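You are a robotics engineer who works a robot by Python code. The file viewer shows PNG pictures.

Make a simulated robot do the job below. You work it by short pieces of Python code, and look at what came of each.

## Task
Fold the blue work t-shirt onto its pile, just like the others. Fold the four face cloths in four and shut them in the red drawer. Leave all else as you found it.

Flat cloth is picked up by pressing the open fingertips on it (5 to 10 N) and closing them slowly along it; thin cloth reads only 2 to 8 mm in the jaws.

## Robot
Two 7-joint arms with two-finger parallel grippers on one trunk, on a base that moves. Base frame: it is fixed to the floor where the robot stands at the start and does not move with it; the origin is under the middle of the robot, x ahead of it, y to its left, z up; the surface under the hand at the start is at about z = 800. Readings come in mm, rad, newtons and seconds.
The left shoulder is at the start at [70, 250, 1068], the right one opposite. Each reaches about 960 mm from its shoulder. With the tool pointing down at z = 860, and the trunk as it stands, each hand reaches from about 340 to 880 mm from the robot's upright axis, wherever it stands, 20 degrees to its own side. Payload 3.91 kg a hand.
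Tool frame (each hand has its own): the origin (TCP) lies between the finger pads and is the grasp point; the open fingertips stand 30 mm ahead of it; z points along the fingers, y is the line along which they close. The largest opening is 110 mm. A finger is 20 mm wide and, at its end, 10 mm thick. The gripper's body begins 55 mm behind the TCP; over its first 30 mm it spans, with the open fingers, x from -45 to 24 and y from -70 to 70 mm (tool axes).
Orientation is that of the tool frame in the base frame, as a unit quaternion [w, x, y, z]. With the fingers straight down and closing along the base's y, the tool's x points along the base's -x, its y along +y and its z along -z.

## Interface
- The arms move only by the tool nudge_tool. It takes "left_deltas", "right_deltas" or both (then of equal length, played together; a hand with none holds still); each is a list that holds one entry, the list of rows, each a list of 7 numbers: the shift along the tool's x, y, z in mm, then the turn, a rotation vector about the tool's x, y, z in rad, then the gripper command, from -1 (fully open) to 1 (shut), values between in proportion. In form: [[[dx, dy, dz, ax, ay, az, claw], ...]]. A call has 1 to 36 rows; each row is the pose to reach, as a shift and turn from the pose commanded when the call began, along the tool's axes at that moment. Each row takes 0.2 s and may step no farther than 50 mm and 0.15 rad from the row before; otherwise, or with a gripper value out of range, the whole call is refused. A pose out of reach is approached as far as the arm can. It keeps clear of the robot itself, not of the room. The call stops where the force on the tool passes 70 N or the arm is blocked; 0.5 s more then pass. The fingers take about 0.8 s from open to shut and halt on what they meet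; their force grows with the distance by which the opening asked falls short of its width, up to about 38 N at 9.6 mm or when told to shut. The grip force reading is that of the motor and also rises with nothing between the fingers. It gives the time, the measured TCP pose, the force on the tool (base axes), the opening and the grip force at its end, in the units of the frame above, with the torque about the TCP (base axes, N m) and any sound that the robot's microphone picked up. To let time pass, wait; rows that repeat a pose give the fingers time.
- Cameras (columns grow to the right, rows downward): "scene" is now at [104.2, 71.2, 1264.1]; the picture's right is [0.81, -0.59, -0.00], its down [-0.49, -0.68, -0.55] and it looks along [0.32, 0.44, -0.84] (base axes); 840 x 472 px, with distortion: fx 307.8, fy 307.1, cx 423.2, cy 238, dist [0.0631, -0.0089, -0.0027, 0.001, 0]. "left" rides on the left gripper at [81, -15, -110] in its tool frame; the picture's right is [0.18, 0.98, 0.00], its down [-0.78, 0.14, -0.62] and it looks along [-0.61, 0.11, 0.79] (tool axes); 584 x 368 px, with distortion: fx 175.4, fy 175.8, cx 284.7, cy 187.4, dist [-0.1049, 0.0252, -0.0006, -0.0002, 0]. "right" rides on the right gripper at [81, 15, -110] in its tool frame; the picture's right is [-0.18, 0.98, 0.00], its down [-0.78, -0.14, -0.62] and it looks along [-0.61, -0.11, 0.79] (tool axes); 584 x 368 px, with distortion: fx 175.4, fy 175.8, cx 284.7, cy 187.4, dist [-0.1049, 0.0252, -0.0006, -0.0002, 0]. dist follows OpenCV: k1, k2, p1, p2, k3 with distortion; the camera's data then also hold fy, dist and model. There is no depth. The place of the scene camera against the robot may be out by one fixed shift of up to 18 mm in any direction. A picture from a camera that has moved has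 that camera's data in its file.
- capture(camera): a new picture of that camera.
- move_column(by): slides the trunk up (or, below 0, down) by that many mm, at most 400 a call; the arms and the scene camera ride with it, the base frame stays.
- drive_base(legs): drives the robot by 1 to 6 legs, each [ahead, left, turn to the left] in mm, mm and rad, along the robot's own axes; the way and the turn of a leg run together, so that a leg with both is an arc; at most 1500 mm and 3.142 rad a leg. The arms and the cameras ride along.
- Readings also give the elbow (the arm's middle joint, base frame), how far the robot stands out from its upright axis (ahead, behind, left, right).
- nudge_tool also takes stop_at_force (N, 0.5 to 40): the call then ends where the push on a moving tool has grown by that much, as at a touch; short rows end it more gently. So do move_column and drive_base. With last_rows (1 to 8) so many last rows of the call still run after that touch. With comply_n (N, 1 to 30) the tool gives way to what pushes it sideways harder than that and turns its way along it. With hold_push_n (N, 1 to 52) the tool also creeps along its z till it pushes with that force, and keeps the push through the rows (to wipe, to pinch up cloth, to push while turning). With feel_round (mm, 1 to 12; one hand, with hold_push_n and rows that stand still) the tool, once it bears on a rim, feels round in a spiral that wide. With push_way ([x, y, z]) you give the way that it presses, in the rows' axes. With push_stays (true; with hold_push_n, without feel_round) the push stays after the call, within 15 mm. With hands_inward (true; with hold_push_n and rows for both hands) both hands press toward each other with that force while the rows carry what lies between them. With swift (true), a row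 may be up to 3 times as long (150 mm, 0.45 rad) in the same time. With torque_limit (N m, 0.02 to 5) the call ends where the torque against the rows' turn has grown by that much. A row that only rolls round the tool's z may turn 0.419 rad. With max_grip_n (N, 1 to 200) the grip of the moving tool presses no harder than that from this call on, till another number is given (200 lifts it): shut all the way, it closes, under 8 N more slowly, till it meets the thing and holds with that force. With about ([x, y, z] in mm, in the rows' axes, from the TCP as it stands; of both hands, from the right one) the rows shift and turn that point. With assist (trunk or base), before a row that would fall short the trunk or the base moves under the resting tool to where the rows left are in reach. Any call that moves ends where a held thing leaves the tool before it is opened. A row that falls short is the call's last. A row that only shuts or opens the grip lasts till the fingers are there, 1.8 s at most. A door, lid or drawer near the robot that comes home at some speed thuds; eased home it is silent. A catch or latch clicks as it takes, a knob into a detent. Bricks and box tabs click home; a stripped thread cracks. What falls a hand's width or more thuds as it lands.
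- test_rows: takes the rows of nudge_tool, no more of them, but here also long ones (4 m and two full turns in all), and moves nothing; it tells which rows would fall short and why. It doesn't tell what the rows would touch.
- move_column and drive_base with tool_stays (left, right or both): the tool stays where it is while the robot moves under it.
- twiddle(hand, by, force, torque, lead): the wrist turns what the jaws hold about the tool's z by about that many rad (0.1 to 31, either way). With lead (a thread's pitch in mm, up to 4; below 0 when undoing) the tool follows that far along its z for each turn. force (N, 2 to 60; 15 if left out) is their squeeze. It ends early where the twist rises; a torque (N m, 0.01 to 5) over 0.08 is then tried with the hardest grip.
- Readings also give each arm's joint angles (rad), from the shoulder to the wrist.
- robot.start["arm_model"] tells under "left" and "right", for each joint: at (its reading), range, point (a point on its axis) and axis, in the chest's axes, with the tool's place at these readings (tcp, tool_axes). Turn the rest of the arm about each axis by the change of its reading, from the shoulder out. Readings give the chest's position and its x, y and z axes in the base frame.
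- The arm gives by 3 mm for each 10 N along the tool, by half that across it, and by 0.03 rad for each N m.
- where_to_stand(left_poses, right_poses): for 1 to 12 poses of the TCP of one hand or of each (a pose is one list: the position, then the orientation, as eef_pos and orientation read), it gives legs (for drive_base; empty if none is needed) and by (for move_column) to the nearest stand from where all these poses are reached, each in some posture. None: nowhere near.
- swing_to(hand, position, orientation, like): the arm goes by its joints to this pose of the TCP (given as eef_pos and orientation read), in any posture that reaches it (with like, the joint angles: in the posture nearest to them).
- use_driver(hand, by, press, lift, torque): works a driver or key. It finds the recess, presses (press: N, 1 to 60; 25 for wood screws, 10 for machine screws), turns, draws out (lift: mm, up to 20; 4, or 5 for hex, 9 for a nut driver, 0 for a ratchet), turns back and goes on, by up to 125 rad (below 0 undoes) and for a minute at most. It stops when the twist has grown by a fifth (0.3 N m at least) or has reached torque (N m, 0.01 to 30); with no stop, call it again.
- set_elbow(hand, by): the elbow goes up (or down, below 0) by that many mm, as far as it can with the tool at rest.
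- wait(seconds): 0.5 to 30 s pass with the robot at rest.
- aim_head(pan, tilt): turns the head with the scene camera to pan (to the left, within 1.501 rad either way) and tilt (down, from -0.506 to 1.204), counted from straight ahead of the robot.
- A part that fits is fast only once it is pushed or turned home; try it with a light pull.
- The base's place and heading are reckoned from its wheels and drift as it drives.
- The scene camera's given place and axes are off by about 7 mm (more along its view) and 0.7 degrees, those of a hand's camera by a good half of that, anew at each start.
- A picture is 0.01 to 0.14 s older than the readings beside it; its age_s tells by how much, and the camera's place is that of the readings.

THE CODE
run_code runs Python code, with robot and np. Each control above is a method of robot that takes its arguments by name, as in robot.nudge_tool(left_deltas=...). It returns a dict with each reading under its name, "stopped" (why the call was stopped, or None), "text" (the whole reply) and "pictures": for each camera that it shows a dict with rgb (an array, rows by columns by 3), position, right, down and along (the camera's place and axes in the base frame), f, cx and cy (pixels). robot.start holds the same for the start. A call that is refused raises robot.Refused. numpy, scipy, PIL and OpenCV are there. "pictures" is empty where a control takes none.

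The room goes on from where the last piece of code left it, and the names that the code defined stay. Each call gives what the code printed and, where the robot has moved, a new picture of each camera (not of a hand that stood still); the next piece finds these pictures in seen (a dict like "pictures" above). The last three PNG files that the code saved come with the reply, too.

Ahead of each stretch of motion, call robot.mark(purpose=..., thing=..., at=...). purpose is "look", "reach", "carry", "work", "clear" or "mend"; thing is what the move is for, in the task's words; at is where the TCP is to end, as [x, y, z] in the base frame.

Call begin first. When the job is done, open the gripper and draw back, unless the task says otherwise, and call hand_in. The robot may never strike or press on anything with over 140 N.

Request:
begin()

```text
The code runs in /workdir/runs/start0.
clock: 0.0
left_eef_pos: [397.0, 489.9, 1034.3]
left_orientation: [0.001, -0.001, 1.0, 0.003]
left_force: [0.0, 0.0, 0.0]
left_wrist_torque: [0.0, 0.0, 0.0]
left_opening: 110.0
left_gripper_force: 0.0
left_joint angles: [0.302, 1.845, -0.03, 2.063, 1.929, -1.684, 0.468]
left_elbow: [57.0, 635.1, 1177.1]
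right_eef_pos: [572.9, 66.0, 963.1]
right_orientation: [-0.001, 0.002, 1.0, 0.0]
right_force: [0.0, 0.0, 0.0]
right_wrist_torque: [0.0, 0.0, 0.0]
right_opening: 110.0
right_gripper_force: 0.0
right_joint angles: [1.644, 0.145, -1.438, 1.478, 1.628, -1.717, 1.346]
right_elbow: [467.0, -288.1, 1098.9]
trunk travel left (down, up): [-503.0, 437.0]
robot x, y, heading: [-2.9, 0.0, -0.001]
stands out: [620.0, 290.0, 720.0, 350.0]
chest position: [3.5, 1.9, 1067.6]
chest axes: [[1.0, 0.0, -0.0032], [0.0, 1.0, -0.0019], [0.0032, 0.0019, 1.0]]
head pan, tilt: [0.941, 0.986]
at 0 s; pictures: scene, right, left
```

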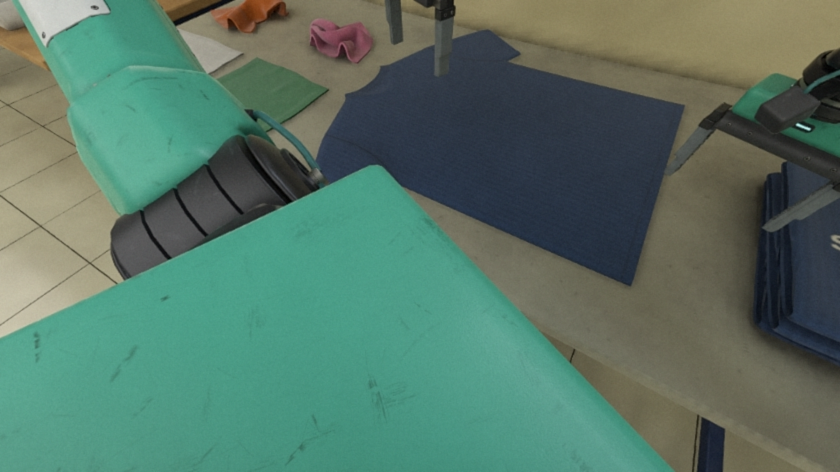

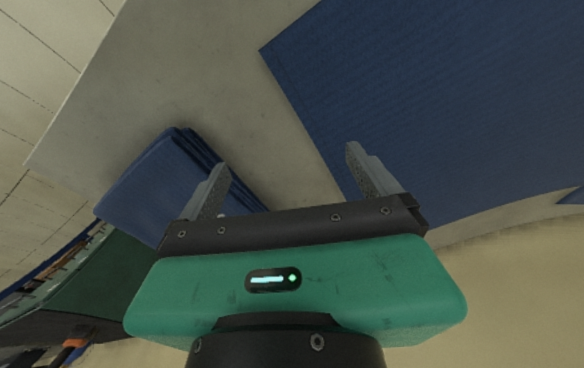

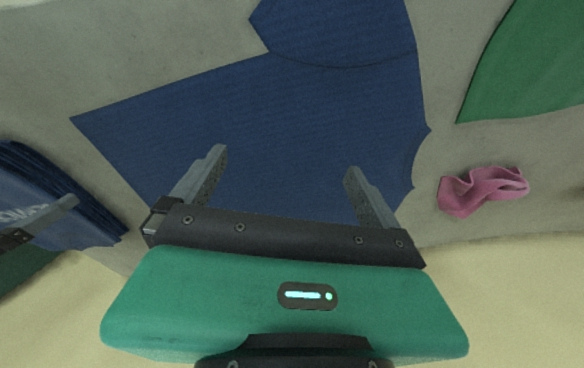

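```python
import numpy as np, cv2, json
from PIL import Image
print(robot.start.keys())
for k,v in robot.start['pictures'].items():
    print(k,{a:(b if a!='rgb' else b.shape) for a,b in v.items()})
print(robot.start['arm_model'])
print([m for m in dir(robot) if not m.startswith('_')])
import os; print(os.getcwd(), os.listdir('.'))
```

```text
dict_keys(['stopped', 'text', 'clock', 'left_eef_pos', 'left_orientation', 'left_force', 'left_wrist_torque', 'left_opening', 'left_gripper_force', 'left_joint angles', 'left_elbow', 'right_eef_pos', 'right_orientation', 'right_force', 'right_wrist_torque', 'right_opening', 'right_gripper_force', 'right_joint angles', 'right_elbow', 'trunk travel left (down, up)', 'robot x, y, heading', 'stands out', 'chest position', 'chest axes', 'head pan, tilt', 'pictures', 'arm_model'])
scene {'position': array([ 104.2,   71.2, 1264.1]), 'right': array([ 0.8085, -0.5885, -0.0015]), 'down': array([-0.4924, -0.6751, -0.5494]), 'along': array([ 0.3223,  0.4449, -0.8356]), 'f': 307.8, 'cx': 423.2, 'cy': 238.0, 'fy': 307.1, 'dist': array([ 0.0631, -0.0089, -0.0027,  0.001 ,  0.    ]), 'model': 'radial', 'age_s': 0.032, 'rgb': (472, 840, 3)}
right {'position': array([ 493. ,   79.5, 1073.8]), 'right': array([ 0.1807,  0.9835, -0.0014]), 'down': array([ 0.7759, -0.1417,  0.6147]), 'along': array([ 0.6045, -0.1122, -0.7887]), 'f': 175.4, 'cx': 284.7, 'cy': 187.4, 'fy': 175.8, 'dist': array([-0.1049,  0.0252, -0.0006, -0.0002,  0.    ]), 'model': 'radial', 'age_s': 0.043, 'rgb': (368, 584, 3)}
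left {'position': array([ 317.3,  475.1, 1144.1]), 'right': array([-0.1805,  0.9836,  0.0036]), 'down': array([0.7739, 0.1397, 0.6178]), 'along': array([ 0.6071,  0.1143, -0.7863]), 'f': 175.4, 'cx': 284.7, 'cy': 187.4, 'fy': 175.8, 'dist': array([-0.1049,  0.0252, -0.0006, -0.0002,  0.    ]), 'model': 'radial', 'age_s': 0.021, 'rgb': (368, 584, 3)}
{'left': {'at': [0.30212, 1.84534, -0.02967, 2.06333, 1.92876, -1.68494, 0.46862], 'range': [[-1.15192, 2.96706], [-0.40143, 2.56563], [-2.56563, 2.56563], [0.03491, 2.51327], [-2.86234, 2.86234], [-2.00713, 2.00713], [-3.00197, 3.00197]], 'point': [[66.5, 172.3, 0.9], [66.5, 247.9, 1.0], [56.8, 363.4, 32.3], [53.2, 632.9, 110.7], [165.7, 596.8, 131.8], [388.7, 484.1, 161.4], [389.2, 484.5, 106.4]], 'axis': [[0.0, -1.0, -0.0019], [0.9537, -0.0006, 0.3007], [0.0815, -0.962, -0.2605], [0.261, 0.2728, -0.926], [-0.8861, 0.4483, -0.1177], [-0.4501, -0.8929, -0.0115], [-0.0086, -0.0086, 0.9999]], 'slides': [False, False, False, False, False, False, False], 'tcp': [390.3, 485.7, -28.6], 'tool_axes': [[-1.0, -0.0016, -0.0086], [-0.0017, 1.0, 0.0086], [0.0086, 0.0086, -0.9999]]}, 'right': {'at': [1.64323, 0.14451, -1.43833, 1.47794, 1.62804, -1.71793, 1.34582], 'range': [[-1.15192, 2.96706], [-0.40143, 2.56563], [-2.56563, 2.56563], [0.03491, 2.51327], [-2.86234, 2.86234], [-2.00713, 2.00713], [-3.00197, 3.00197]], 'point': [[66.5, -176.5, 0.2], [66.5, -252.1, 0.1], [185.0, -269.4, 9.0], [463.9, -290.1, 32.8], [509.7, -180.8, 51.8], [565.9, 61.5, 89.7], [566.1, 61.7, 34.7]], 'axis': [[0.0, -1.0, -0.0019], [0.0756, 0.0019, -0.9971], [0.9868, -0.1441, 0.0745], [-0.0939, -0.1326, 0.9867], [0.2231, 0.9631, 0.1507], [0.974, -0.2264, 0.0043], [0.0052, 0.0031, -1.0]], 'slides': [False, False, False, False, False, False, False], 'tcp': [566.8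, 62.1, -100.3], 'tool_axes': [[-1.0, 0.0034, -0.0052], [0.0034, 1.0, 0.0031], [0.0052, 0.0031, -1.0]]}}
['Refused', 'start']
/workdir/runs/start0 ['now.json', '.link', '.new', '.mark', '.shown', 'printed.txt', 'pics']
at 0 s; pictures: none, as the robot has not moved
```

```python
from scipy.spatial.transform import Rotation as Rot
def K(p): return np.array([[p['f'],0,p['cx']],[0,p.get('fy',p['f']),p['cy']],[0,0,1.]])
def Rc(p): return np.array([p['right'],p['down'],p['along']]).T
def ray(p,uv):
    uv=np.array(uv,float).reshape(-1,1,2)
    n=cv2.undistortPointsIter(uv,K(p),np.array(p['dist']),None,None,(3,100,1e-9)).reshape(-1,2)
    d=np.c_[n,np.ones(len(n))]@Rc(p).T
    return d/np.linalg.norm(d,axis=1,keepdims=True)
def onz(p,uv,z):
    d=ray(p,uv); o=np.array(p['position'])
    return np.squeeze(o+d*((z-o[2])/d[:,2:3]))
def proj(p,P):
    P=np.array(P,float).reshape(-1,3)
    c=(P-p['position'])@Rc(p)
    return np.squeeze(cv2.projectPoints(c,np.zeros(3),np.zeros(3),K(p),np.array(p['dist']))[0])
def tri(obs):
    A=np.zeros((3,3));b=np.zeros(3)
    for p,uv in obs:
        d=ray(p,uv)[0];M=np.eye(3)-np.outer(d,d);A+=M;b+=M@p['position']
    X=np.linalg.solve(A,b)
    return X,[round(float(np.linalg.norm(np.cross(X-p['position'],ray(p,uv)[0]))),1) for p,uv in obs]
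def save(img,name,s=1):
    im=Image.fromarray(np.ascontiguousarray(img).astype(np.uint8))
    if s!=1: im=im.resize((int(im.width*s),int(im.height*s)),Image.LANCZOS)
    im.save(name)
def crop(p,x0,y0,x1,y1,name,s=3,gain=1):
    img=np.clip(p['rgb'][y0:y1,x0:x1].astype(float)*gain,0,255).astype(np.uint8)
    im=cv2.resize(img,None,fx=s,fy=s,interpolation=cv2.INTER_CUBIC)
    st=20 if s>=4 else 50
    for x in range((x0//st+1)*st,x1,st):
        X=int((x-x0+.5)*s);cv2.line(im,(X,0),(X,8),(255,255,0),1);cv2.putText(im,str(x),(X-12,20),0,.4,(255,255,0),1)
    for y in range((y0//st+1)*st,y1,st):
        Y=int((y-y0+.5)*s);cv2.line(im,(0,Y),(8,Y),(255,255,0),1);cv2.putText(im,str(y),(10,Y+4),0,.4,(255,255,0),1)
    save(im,name)
def ortho(p,z,xr,yr,name=None,mm=1.0,grid=50,gain=1.3):
    # top view: picture up = +x, picture left = +y
    xs=np.arange(xr[1],xr[0],-mm);ys=np.arange(yr[1],yr[0],-mm)
    Y,X=np.meshgrid(ys,xs);P=np.stack([X,Y,np.full_like(X,z)],-1).reshape(-1,3).astype(float)
    c=(P-p['position'])@Rc(p)
    zz=np.maximum(c[:,2],1e-3);x=c[:,0]/zz;y=c[:,1]/zz;r2=x*x+y*y
    k1,k2,p1,p2,k3=p['dist'];f=1+k1*r2+k2*r2*r2
    u=p['f']*(x*f+2*p1*x*y+p2*(r2+2*x*x))+p['cx'];v=p['fy']*(y*f+p1*(r2+2*y*y)+2*p2*x*y)+p['cy']
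    bad=(c[:,2]<=0)|(r2>(3.0 if p['f']>250 else 6));u[bad]=-10;v[bad]=-10
    im=cv2.remap(p['rgb'],u.reshape(X.shape).astype(np.float32),v.reshape(X.shape).astype(np.float32),cv2.INTER_CUBIC)
    im=np.clip(im.astype(float)*gain,0,255).astype(np.uint8)
    if grid:
        ov=im.copy()
        for x in range(int(np.ceil(xr[0]/grid))*grid,int(xr[1]),grid):
            r=int(round((xr[1]-x)/mm));cv2.line(ov,(0,r),(im.shape[1],r),(255,255,255),1)
        for y in range(int(np.ceil(yr[0]/grid))*grid,int(yr[1]),grid):
            r=int(round((yr[1]-y)/mm));cv2.line(ov,(r,0),(r,im.shape[0]),(255,255,255),1)
        im=cv2.addWeighted(im,.82,ov,.18,0)
        for x in range(int(np.ceil(xr[0]/grid))*grid,int(xr[1]),grid):
            r=int(round((xr[1]-x)/mm));cv2.putText(im,str(x),(2,r+4),0,.38,(255,255,0),1)
        for y in range(int(np.ceil(yr[0]/grid))*grid,int(yr[1]),grid):
            r=int(round((yr[1]-y)/mm));cv2.putText(im,str(y),(r-13,12),0,.38,(255,255,0),1)
    if name: save(im,name)
    return im
S0=robot.start['pictures']
robot.mark(purpose='look',thing='the pile of t-shirts and the table',at=[572.9,66,963.1])
r=robot.aim_head(pan=-0.15,tilt=0.8); print(r['text'])
S1=robot.capture(camera='scene')['pictures']['scene']
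save(S1['rgb'],'s1.png',2)
```

```text
clock: 1.7
left_eef_pos: [397.3, 489.7, 1034.0]
left_orientation: [0.001, -0.001, 1.0, 0.002]
left_force: [0.1, 0.2, 0.1]
left_wrist_torque: [-0.03, 0.02, 0.0]
left_opening: 110.0
left_gripper_force: 0.1
left_joint angles: [0.3, 1.845, -0.028, 2.063, 1.929, -1.684, 0.468]
left_elbow: [57.0, 635.1, 1177.1]
right_eef_pos: [573.0, 65.8, 963.2]
right_orientation: [-0.001, 0.002, 1.0, -0.001]
right_force: [0.0, -0.1, 0.0]
right_wrist_torque: [0.01, -0.01, 0.0]
right_opening: 110.0
right_gripper_force: 0.1
right_joint angles: [1.644, 0.145, -1.438, 1.477, 1.628, -1.719, 1.346]
right_elbow: [467.0, -288.0, 1100.1]
trunk travel left (down, up): [-503.0, 437.0]
robot x, y, heading: [-2.9, 0.0, -0.001]
stands out: [620.0, 290.0, 720.0, 350.0]
chest position: [3.5, 1.9, 1067.6]
chest axes: [[1.0, 0.0, -0.0033], [0.0, 1.0, -0.0019], [0.0033, 0.0019, 1.0]]
head pan, tilt: [-0.148, 0.801]
at 2 s; pictures: scene, s1.png
```

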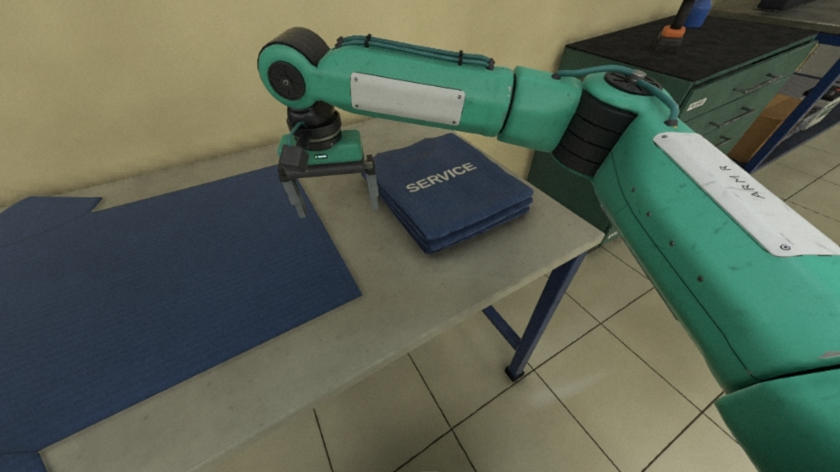

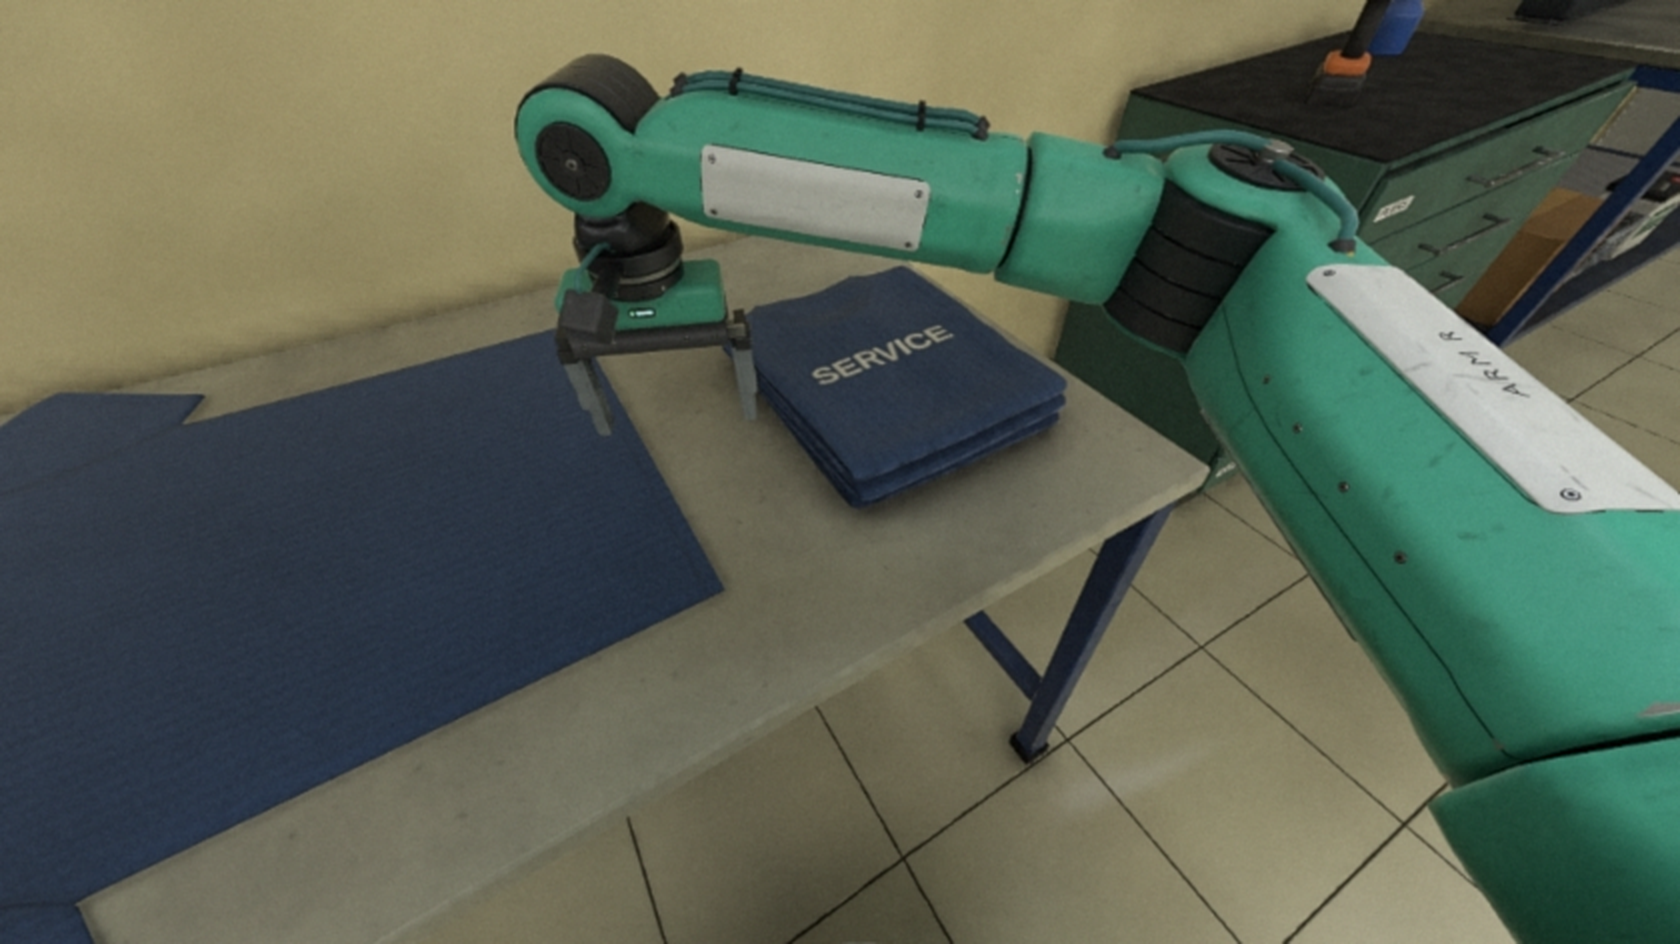

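```python
robot.mark(purpose='look',thing='the t-shirt, the face cloths and the red drawer',at=[397,490,1034])
robot.aim_head(pan=0.55,tilt=0.75)
S2=robot.capture(camera='scene')['pictures']['scene']
robot.aim_head(pan=1.25,tilt=0.45)
S3=robot.capture(camera='scene')['pictures']['scene']
save(S2['rgb'],'s2.png',2);save(S3['rgb'],'s3.png',2)
crop(S1,360,110,560,270,'c1.png',6,1.6)
```

```text
at 5 s; pictures: scene, s2.png, s3.png, c1.png
```

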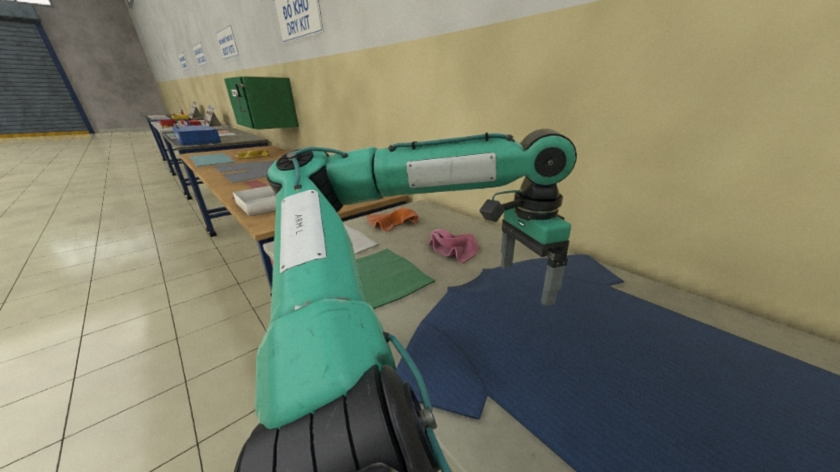

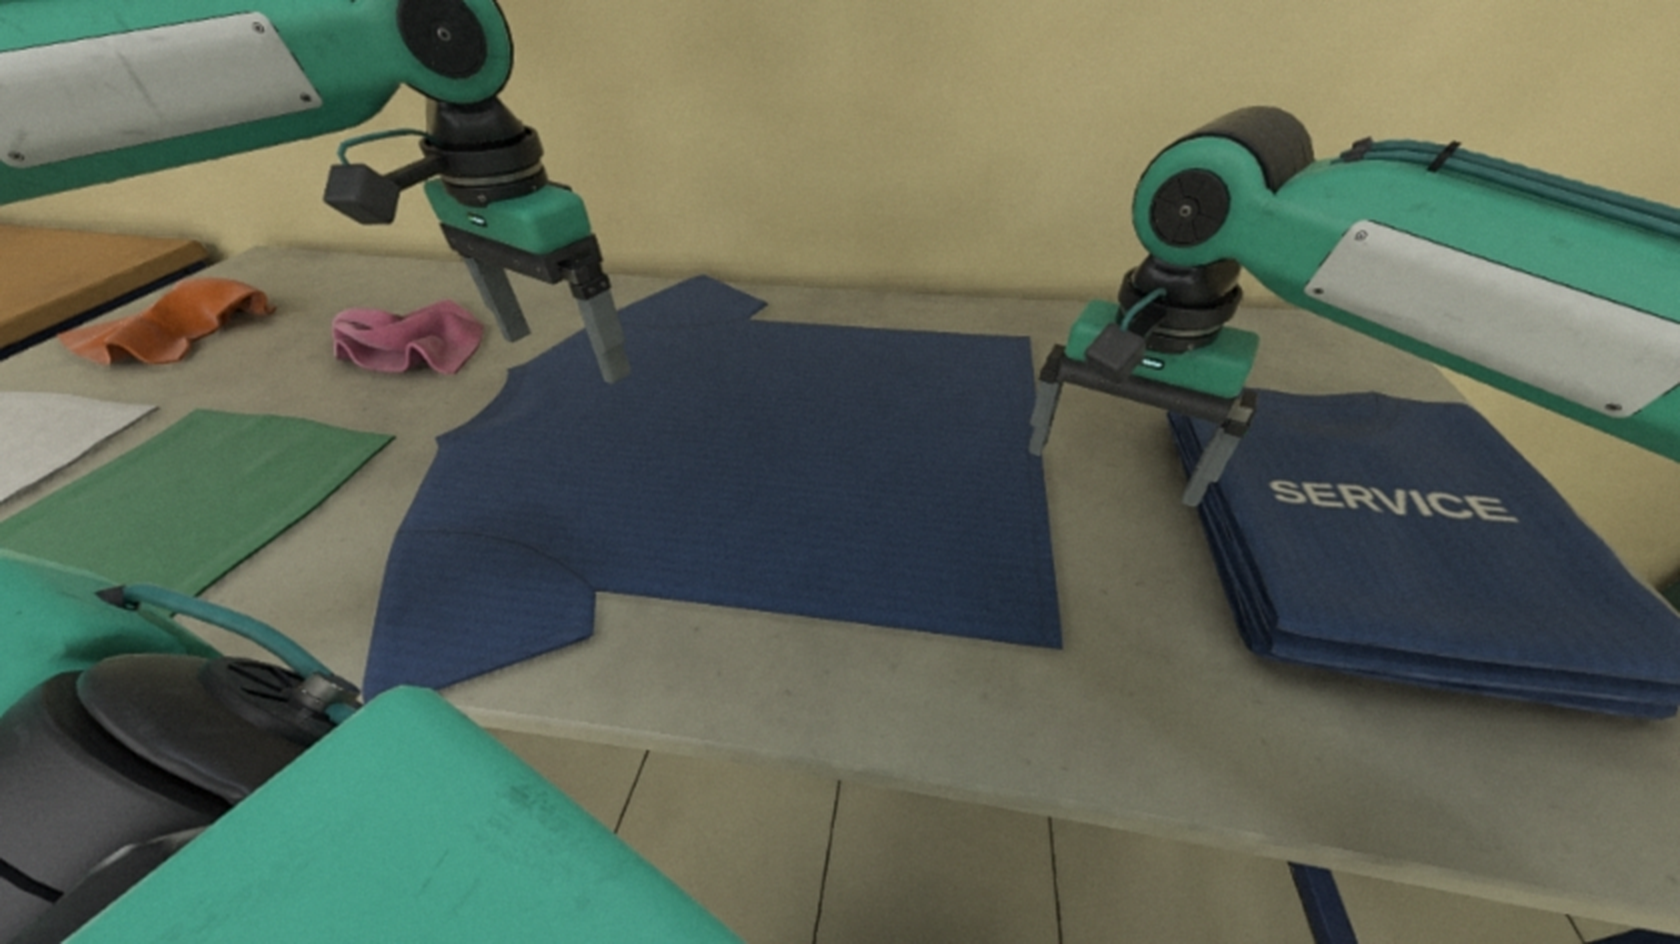

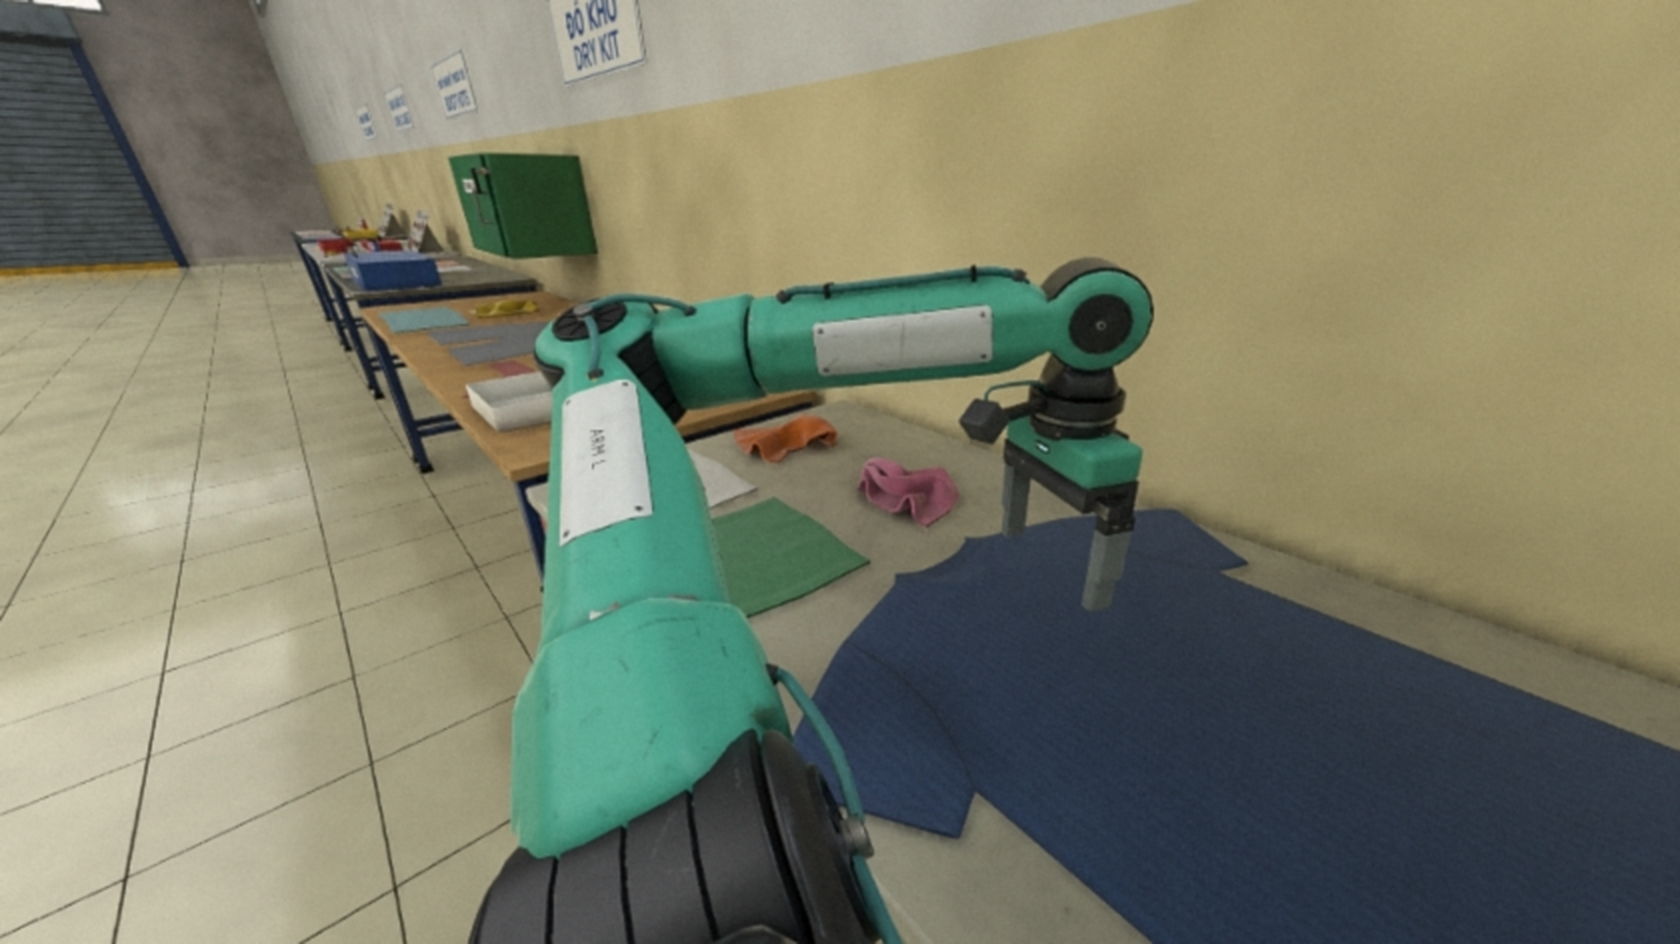

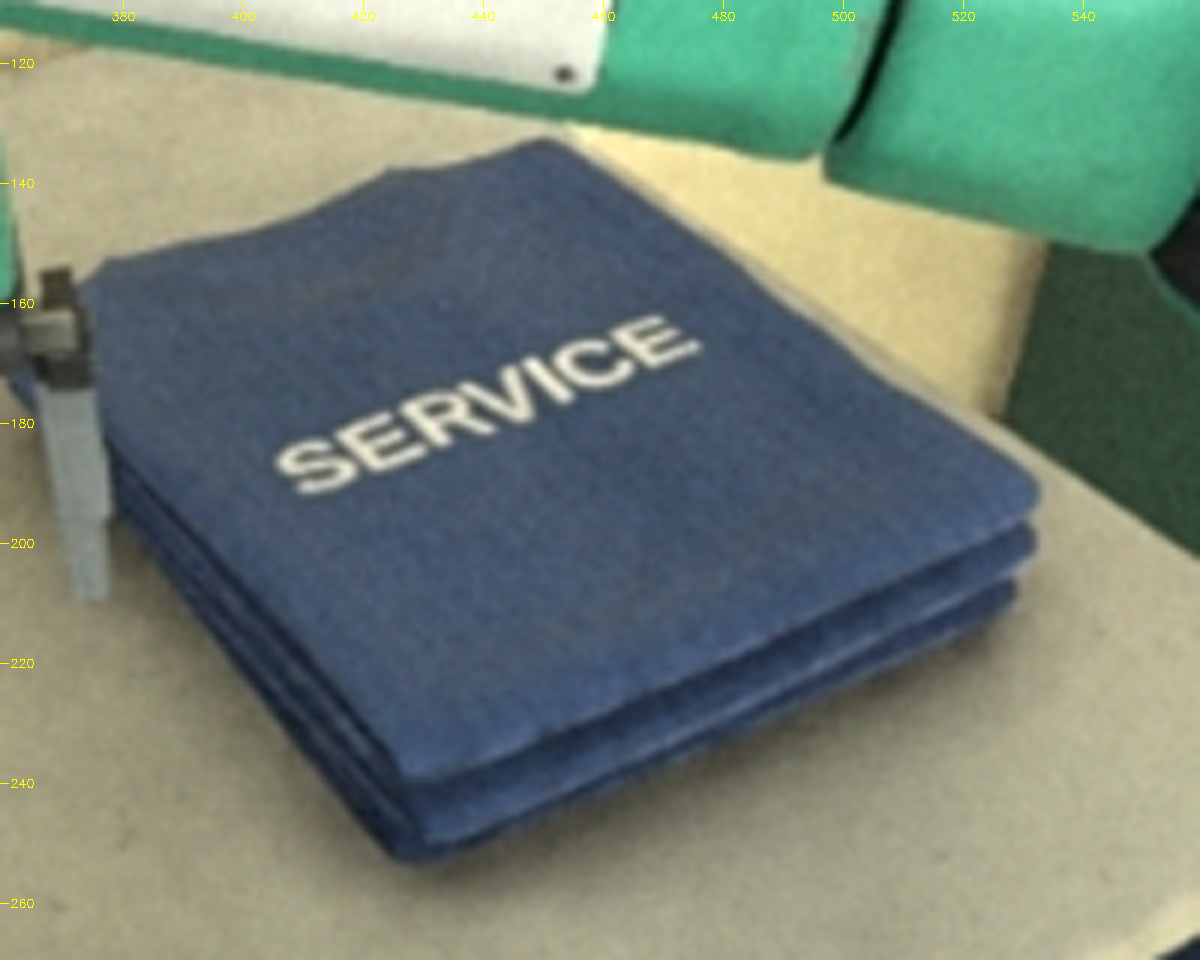

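```python
ortho(S2,800,(-100,1100),(-450,1350),'o2.png',mm=1.25,grid=100)
ortho(S1,800,(100,1100),(-550,600),'o1.png',mm=1.0,grid=100)
for n,p,uv in [('hemnear',S2,(530.5,323.5)),('hemnear',S1,(361,294.5)),('hemnear',S0['scene'],(631,285.5)),('hemnear',S0['left'],(69,118)),('hemnear',S0['right'],(258.5,51)),('hemfar',S2,(514.5,168.5)),('hemfar',S0['scene'],(684,105))]:
    print(n,onz(p,uv,800))
print(tri([(S2,(530.5,323.5)),(S0['left'],(69,118)),(S0['right'],(258.5,51)),(S1,(361,294.5))]))
```

```text
hemnear [491.94491817  49.6762394  800.        ]
hemnear [484.25463175  52.72644783 800.        ]
hemnear [496.95310069  48.99004669 800.        ]
hemnear [483.69865707  53.62666345 800.        ]
hemnear [479.34840637  47.49739491 800.        ]
hemfar [982.67922669 252.55916641 800.        ]
hemfar [997.47533724 259.04536509 800.        ]
(array([483.25547302,  50.92774659, 803.18242616]), [5.3, 4.2, 4.8, 1.7])
at 5 s; pictures: o2.png, o1.png
```

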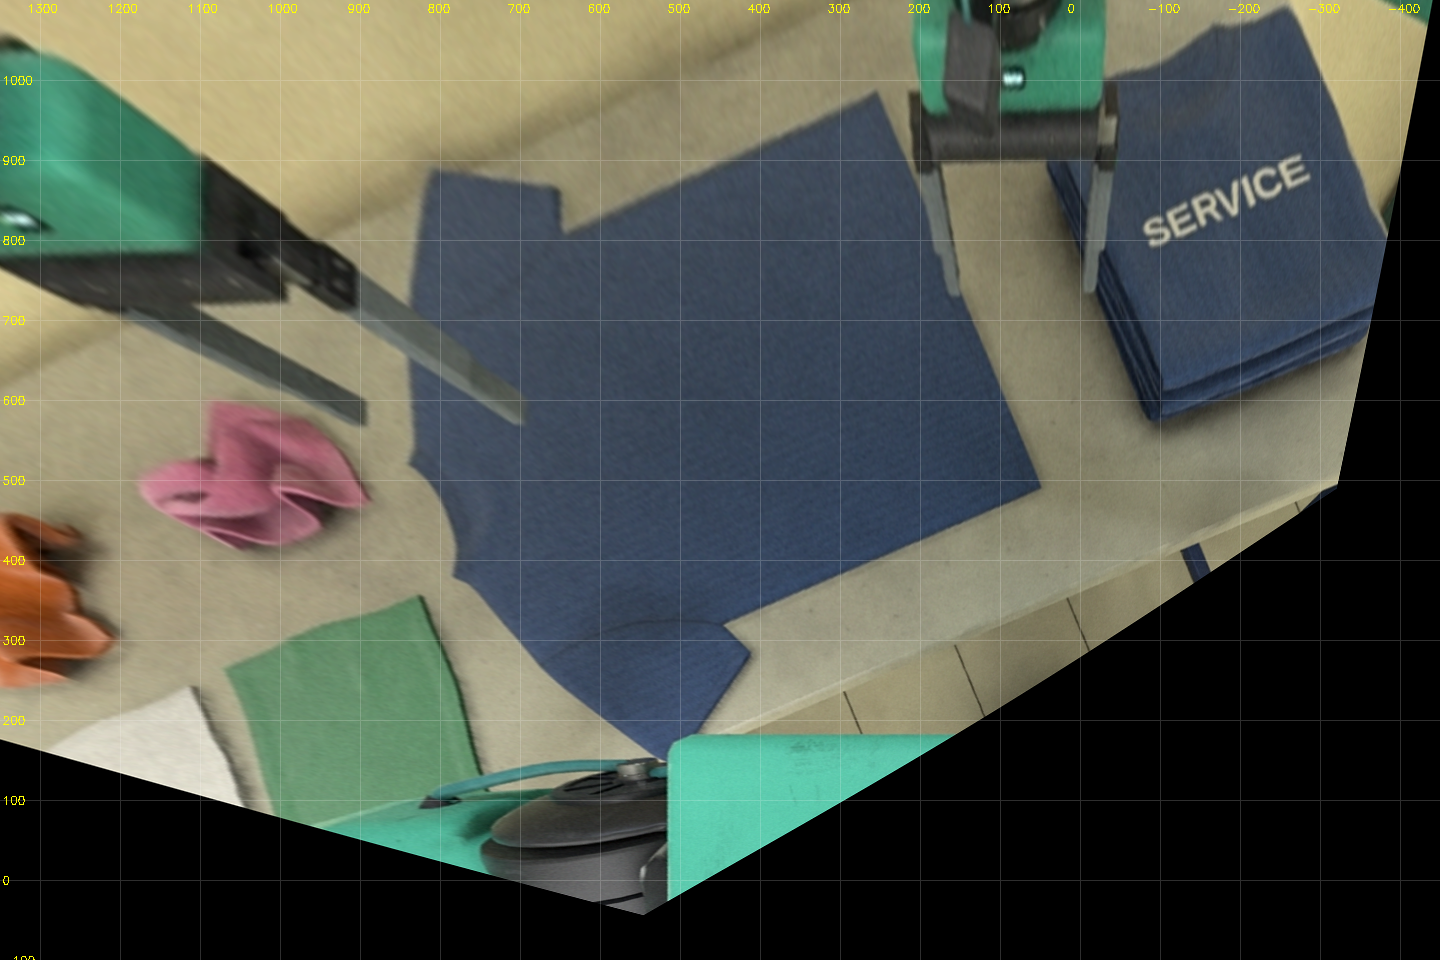

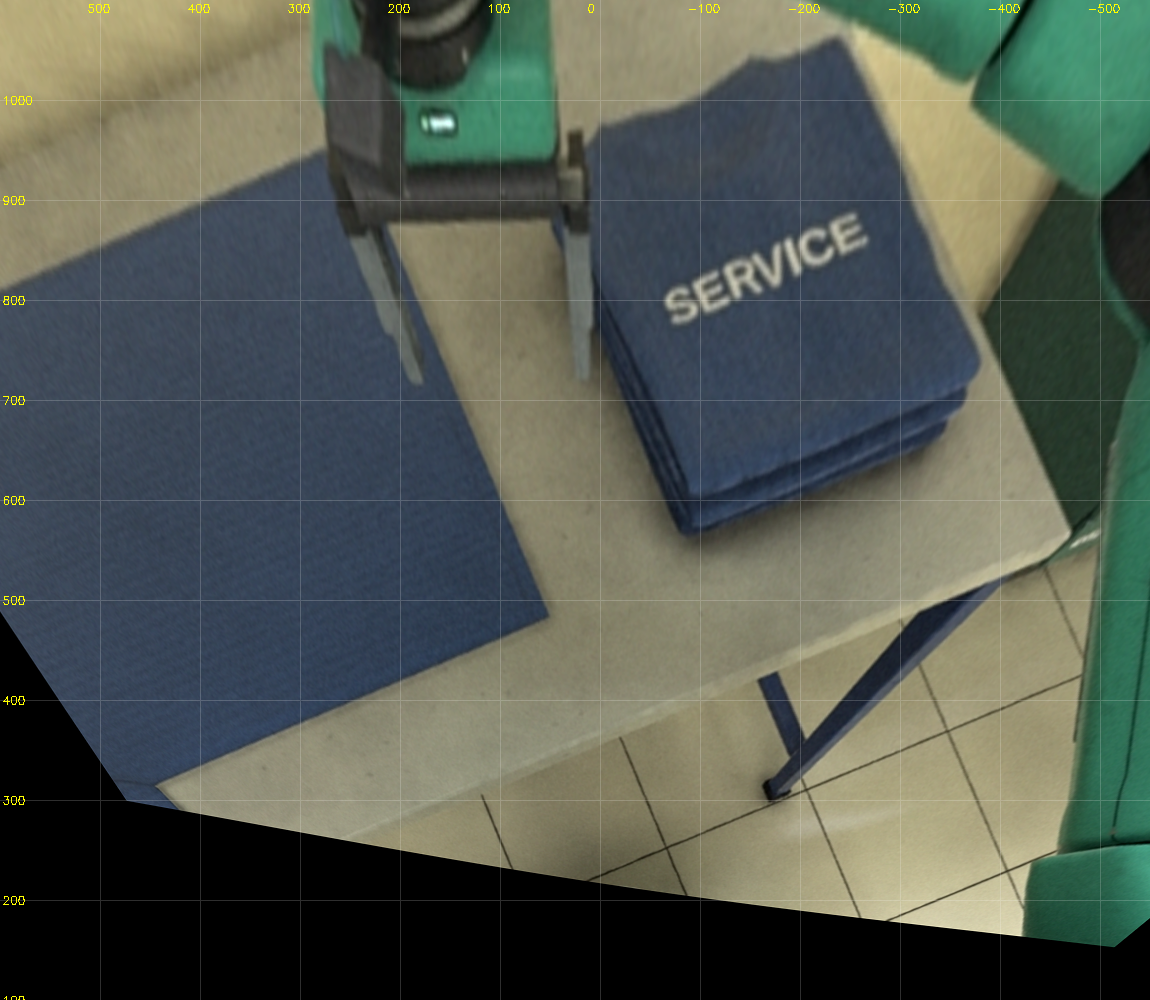

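```python
robot.mark(purpose='look',thing='the red drawer',at=[573,66,963])
robot.aim_head(pan=-1.45,tilt=0.35)
S4=robot.capture(camera='scene')['pictures']['scene']
save(S4['rgb'],'s4.png',2)
crop(S3,130,90,300,220,'c3.png',7,1.2)
```

```text
at 7 s; pictures: scene, s4.png, c3.png
```

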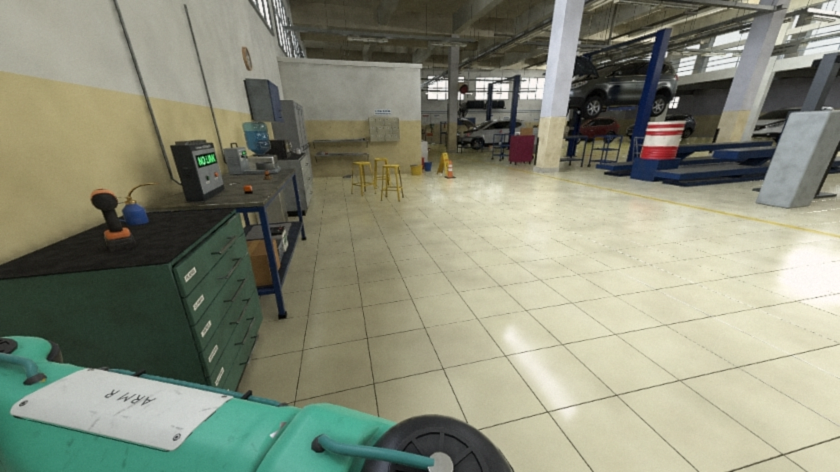

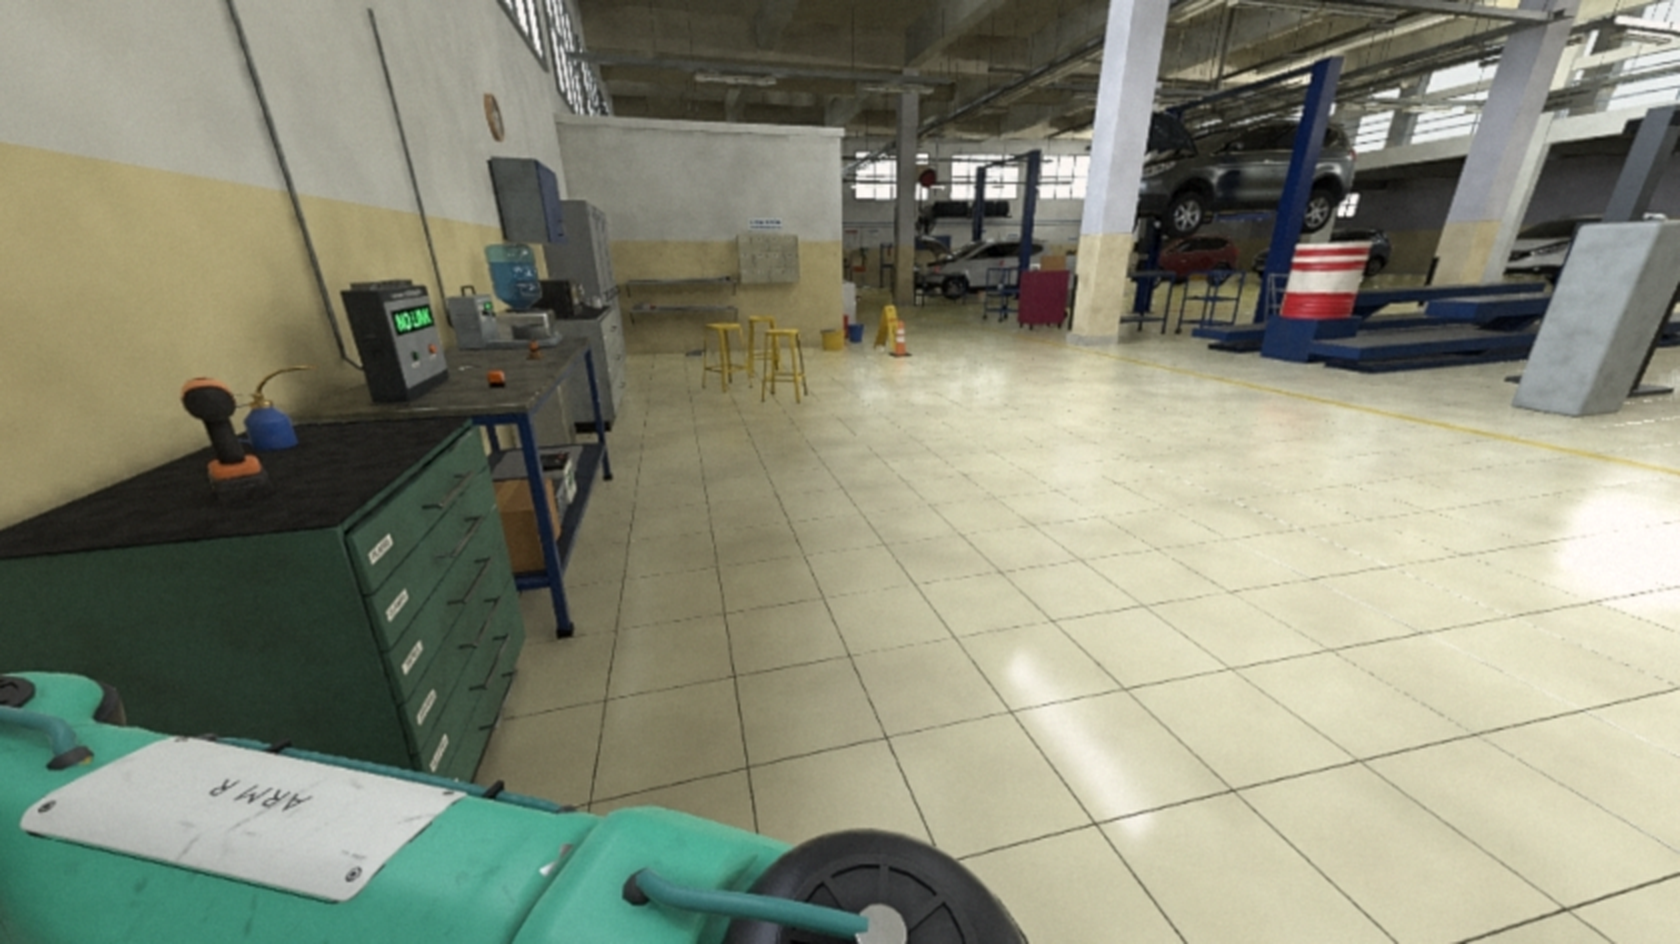

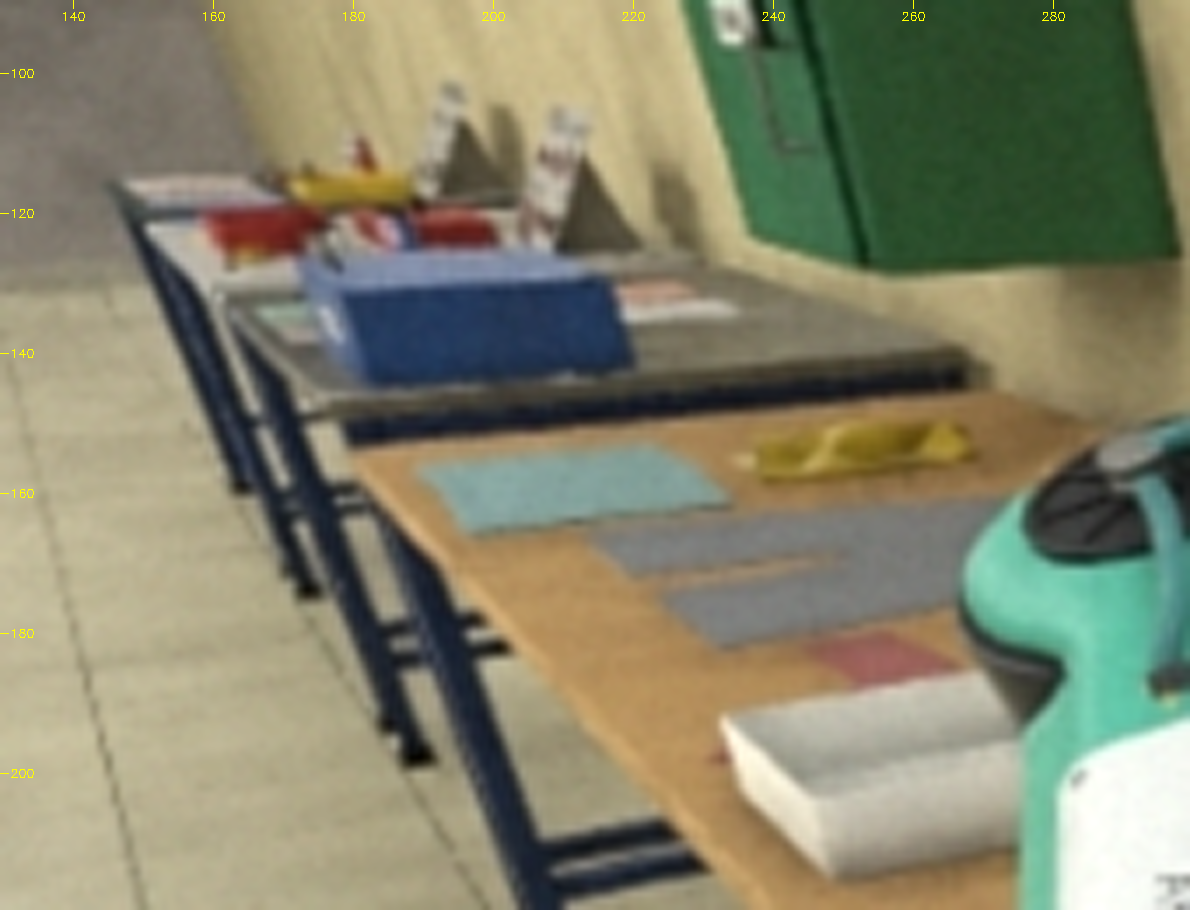

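```python
crop(S3,230,200,330,320,'c3.png',8,1.3)
save(np.clip(S0['left']['rgb']*1.4,0,255),'l0.png',2.5)
save(np.clip(S0['right']['rgb']*1.4,0,255),'r0.png',2.5)
```

```text
at 7 s; pictures: c3.png, l0.png, r0.png
```

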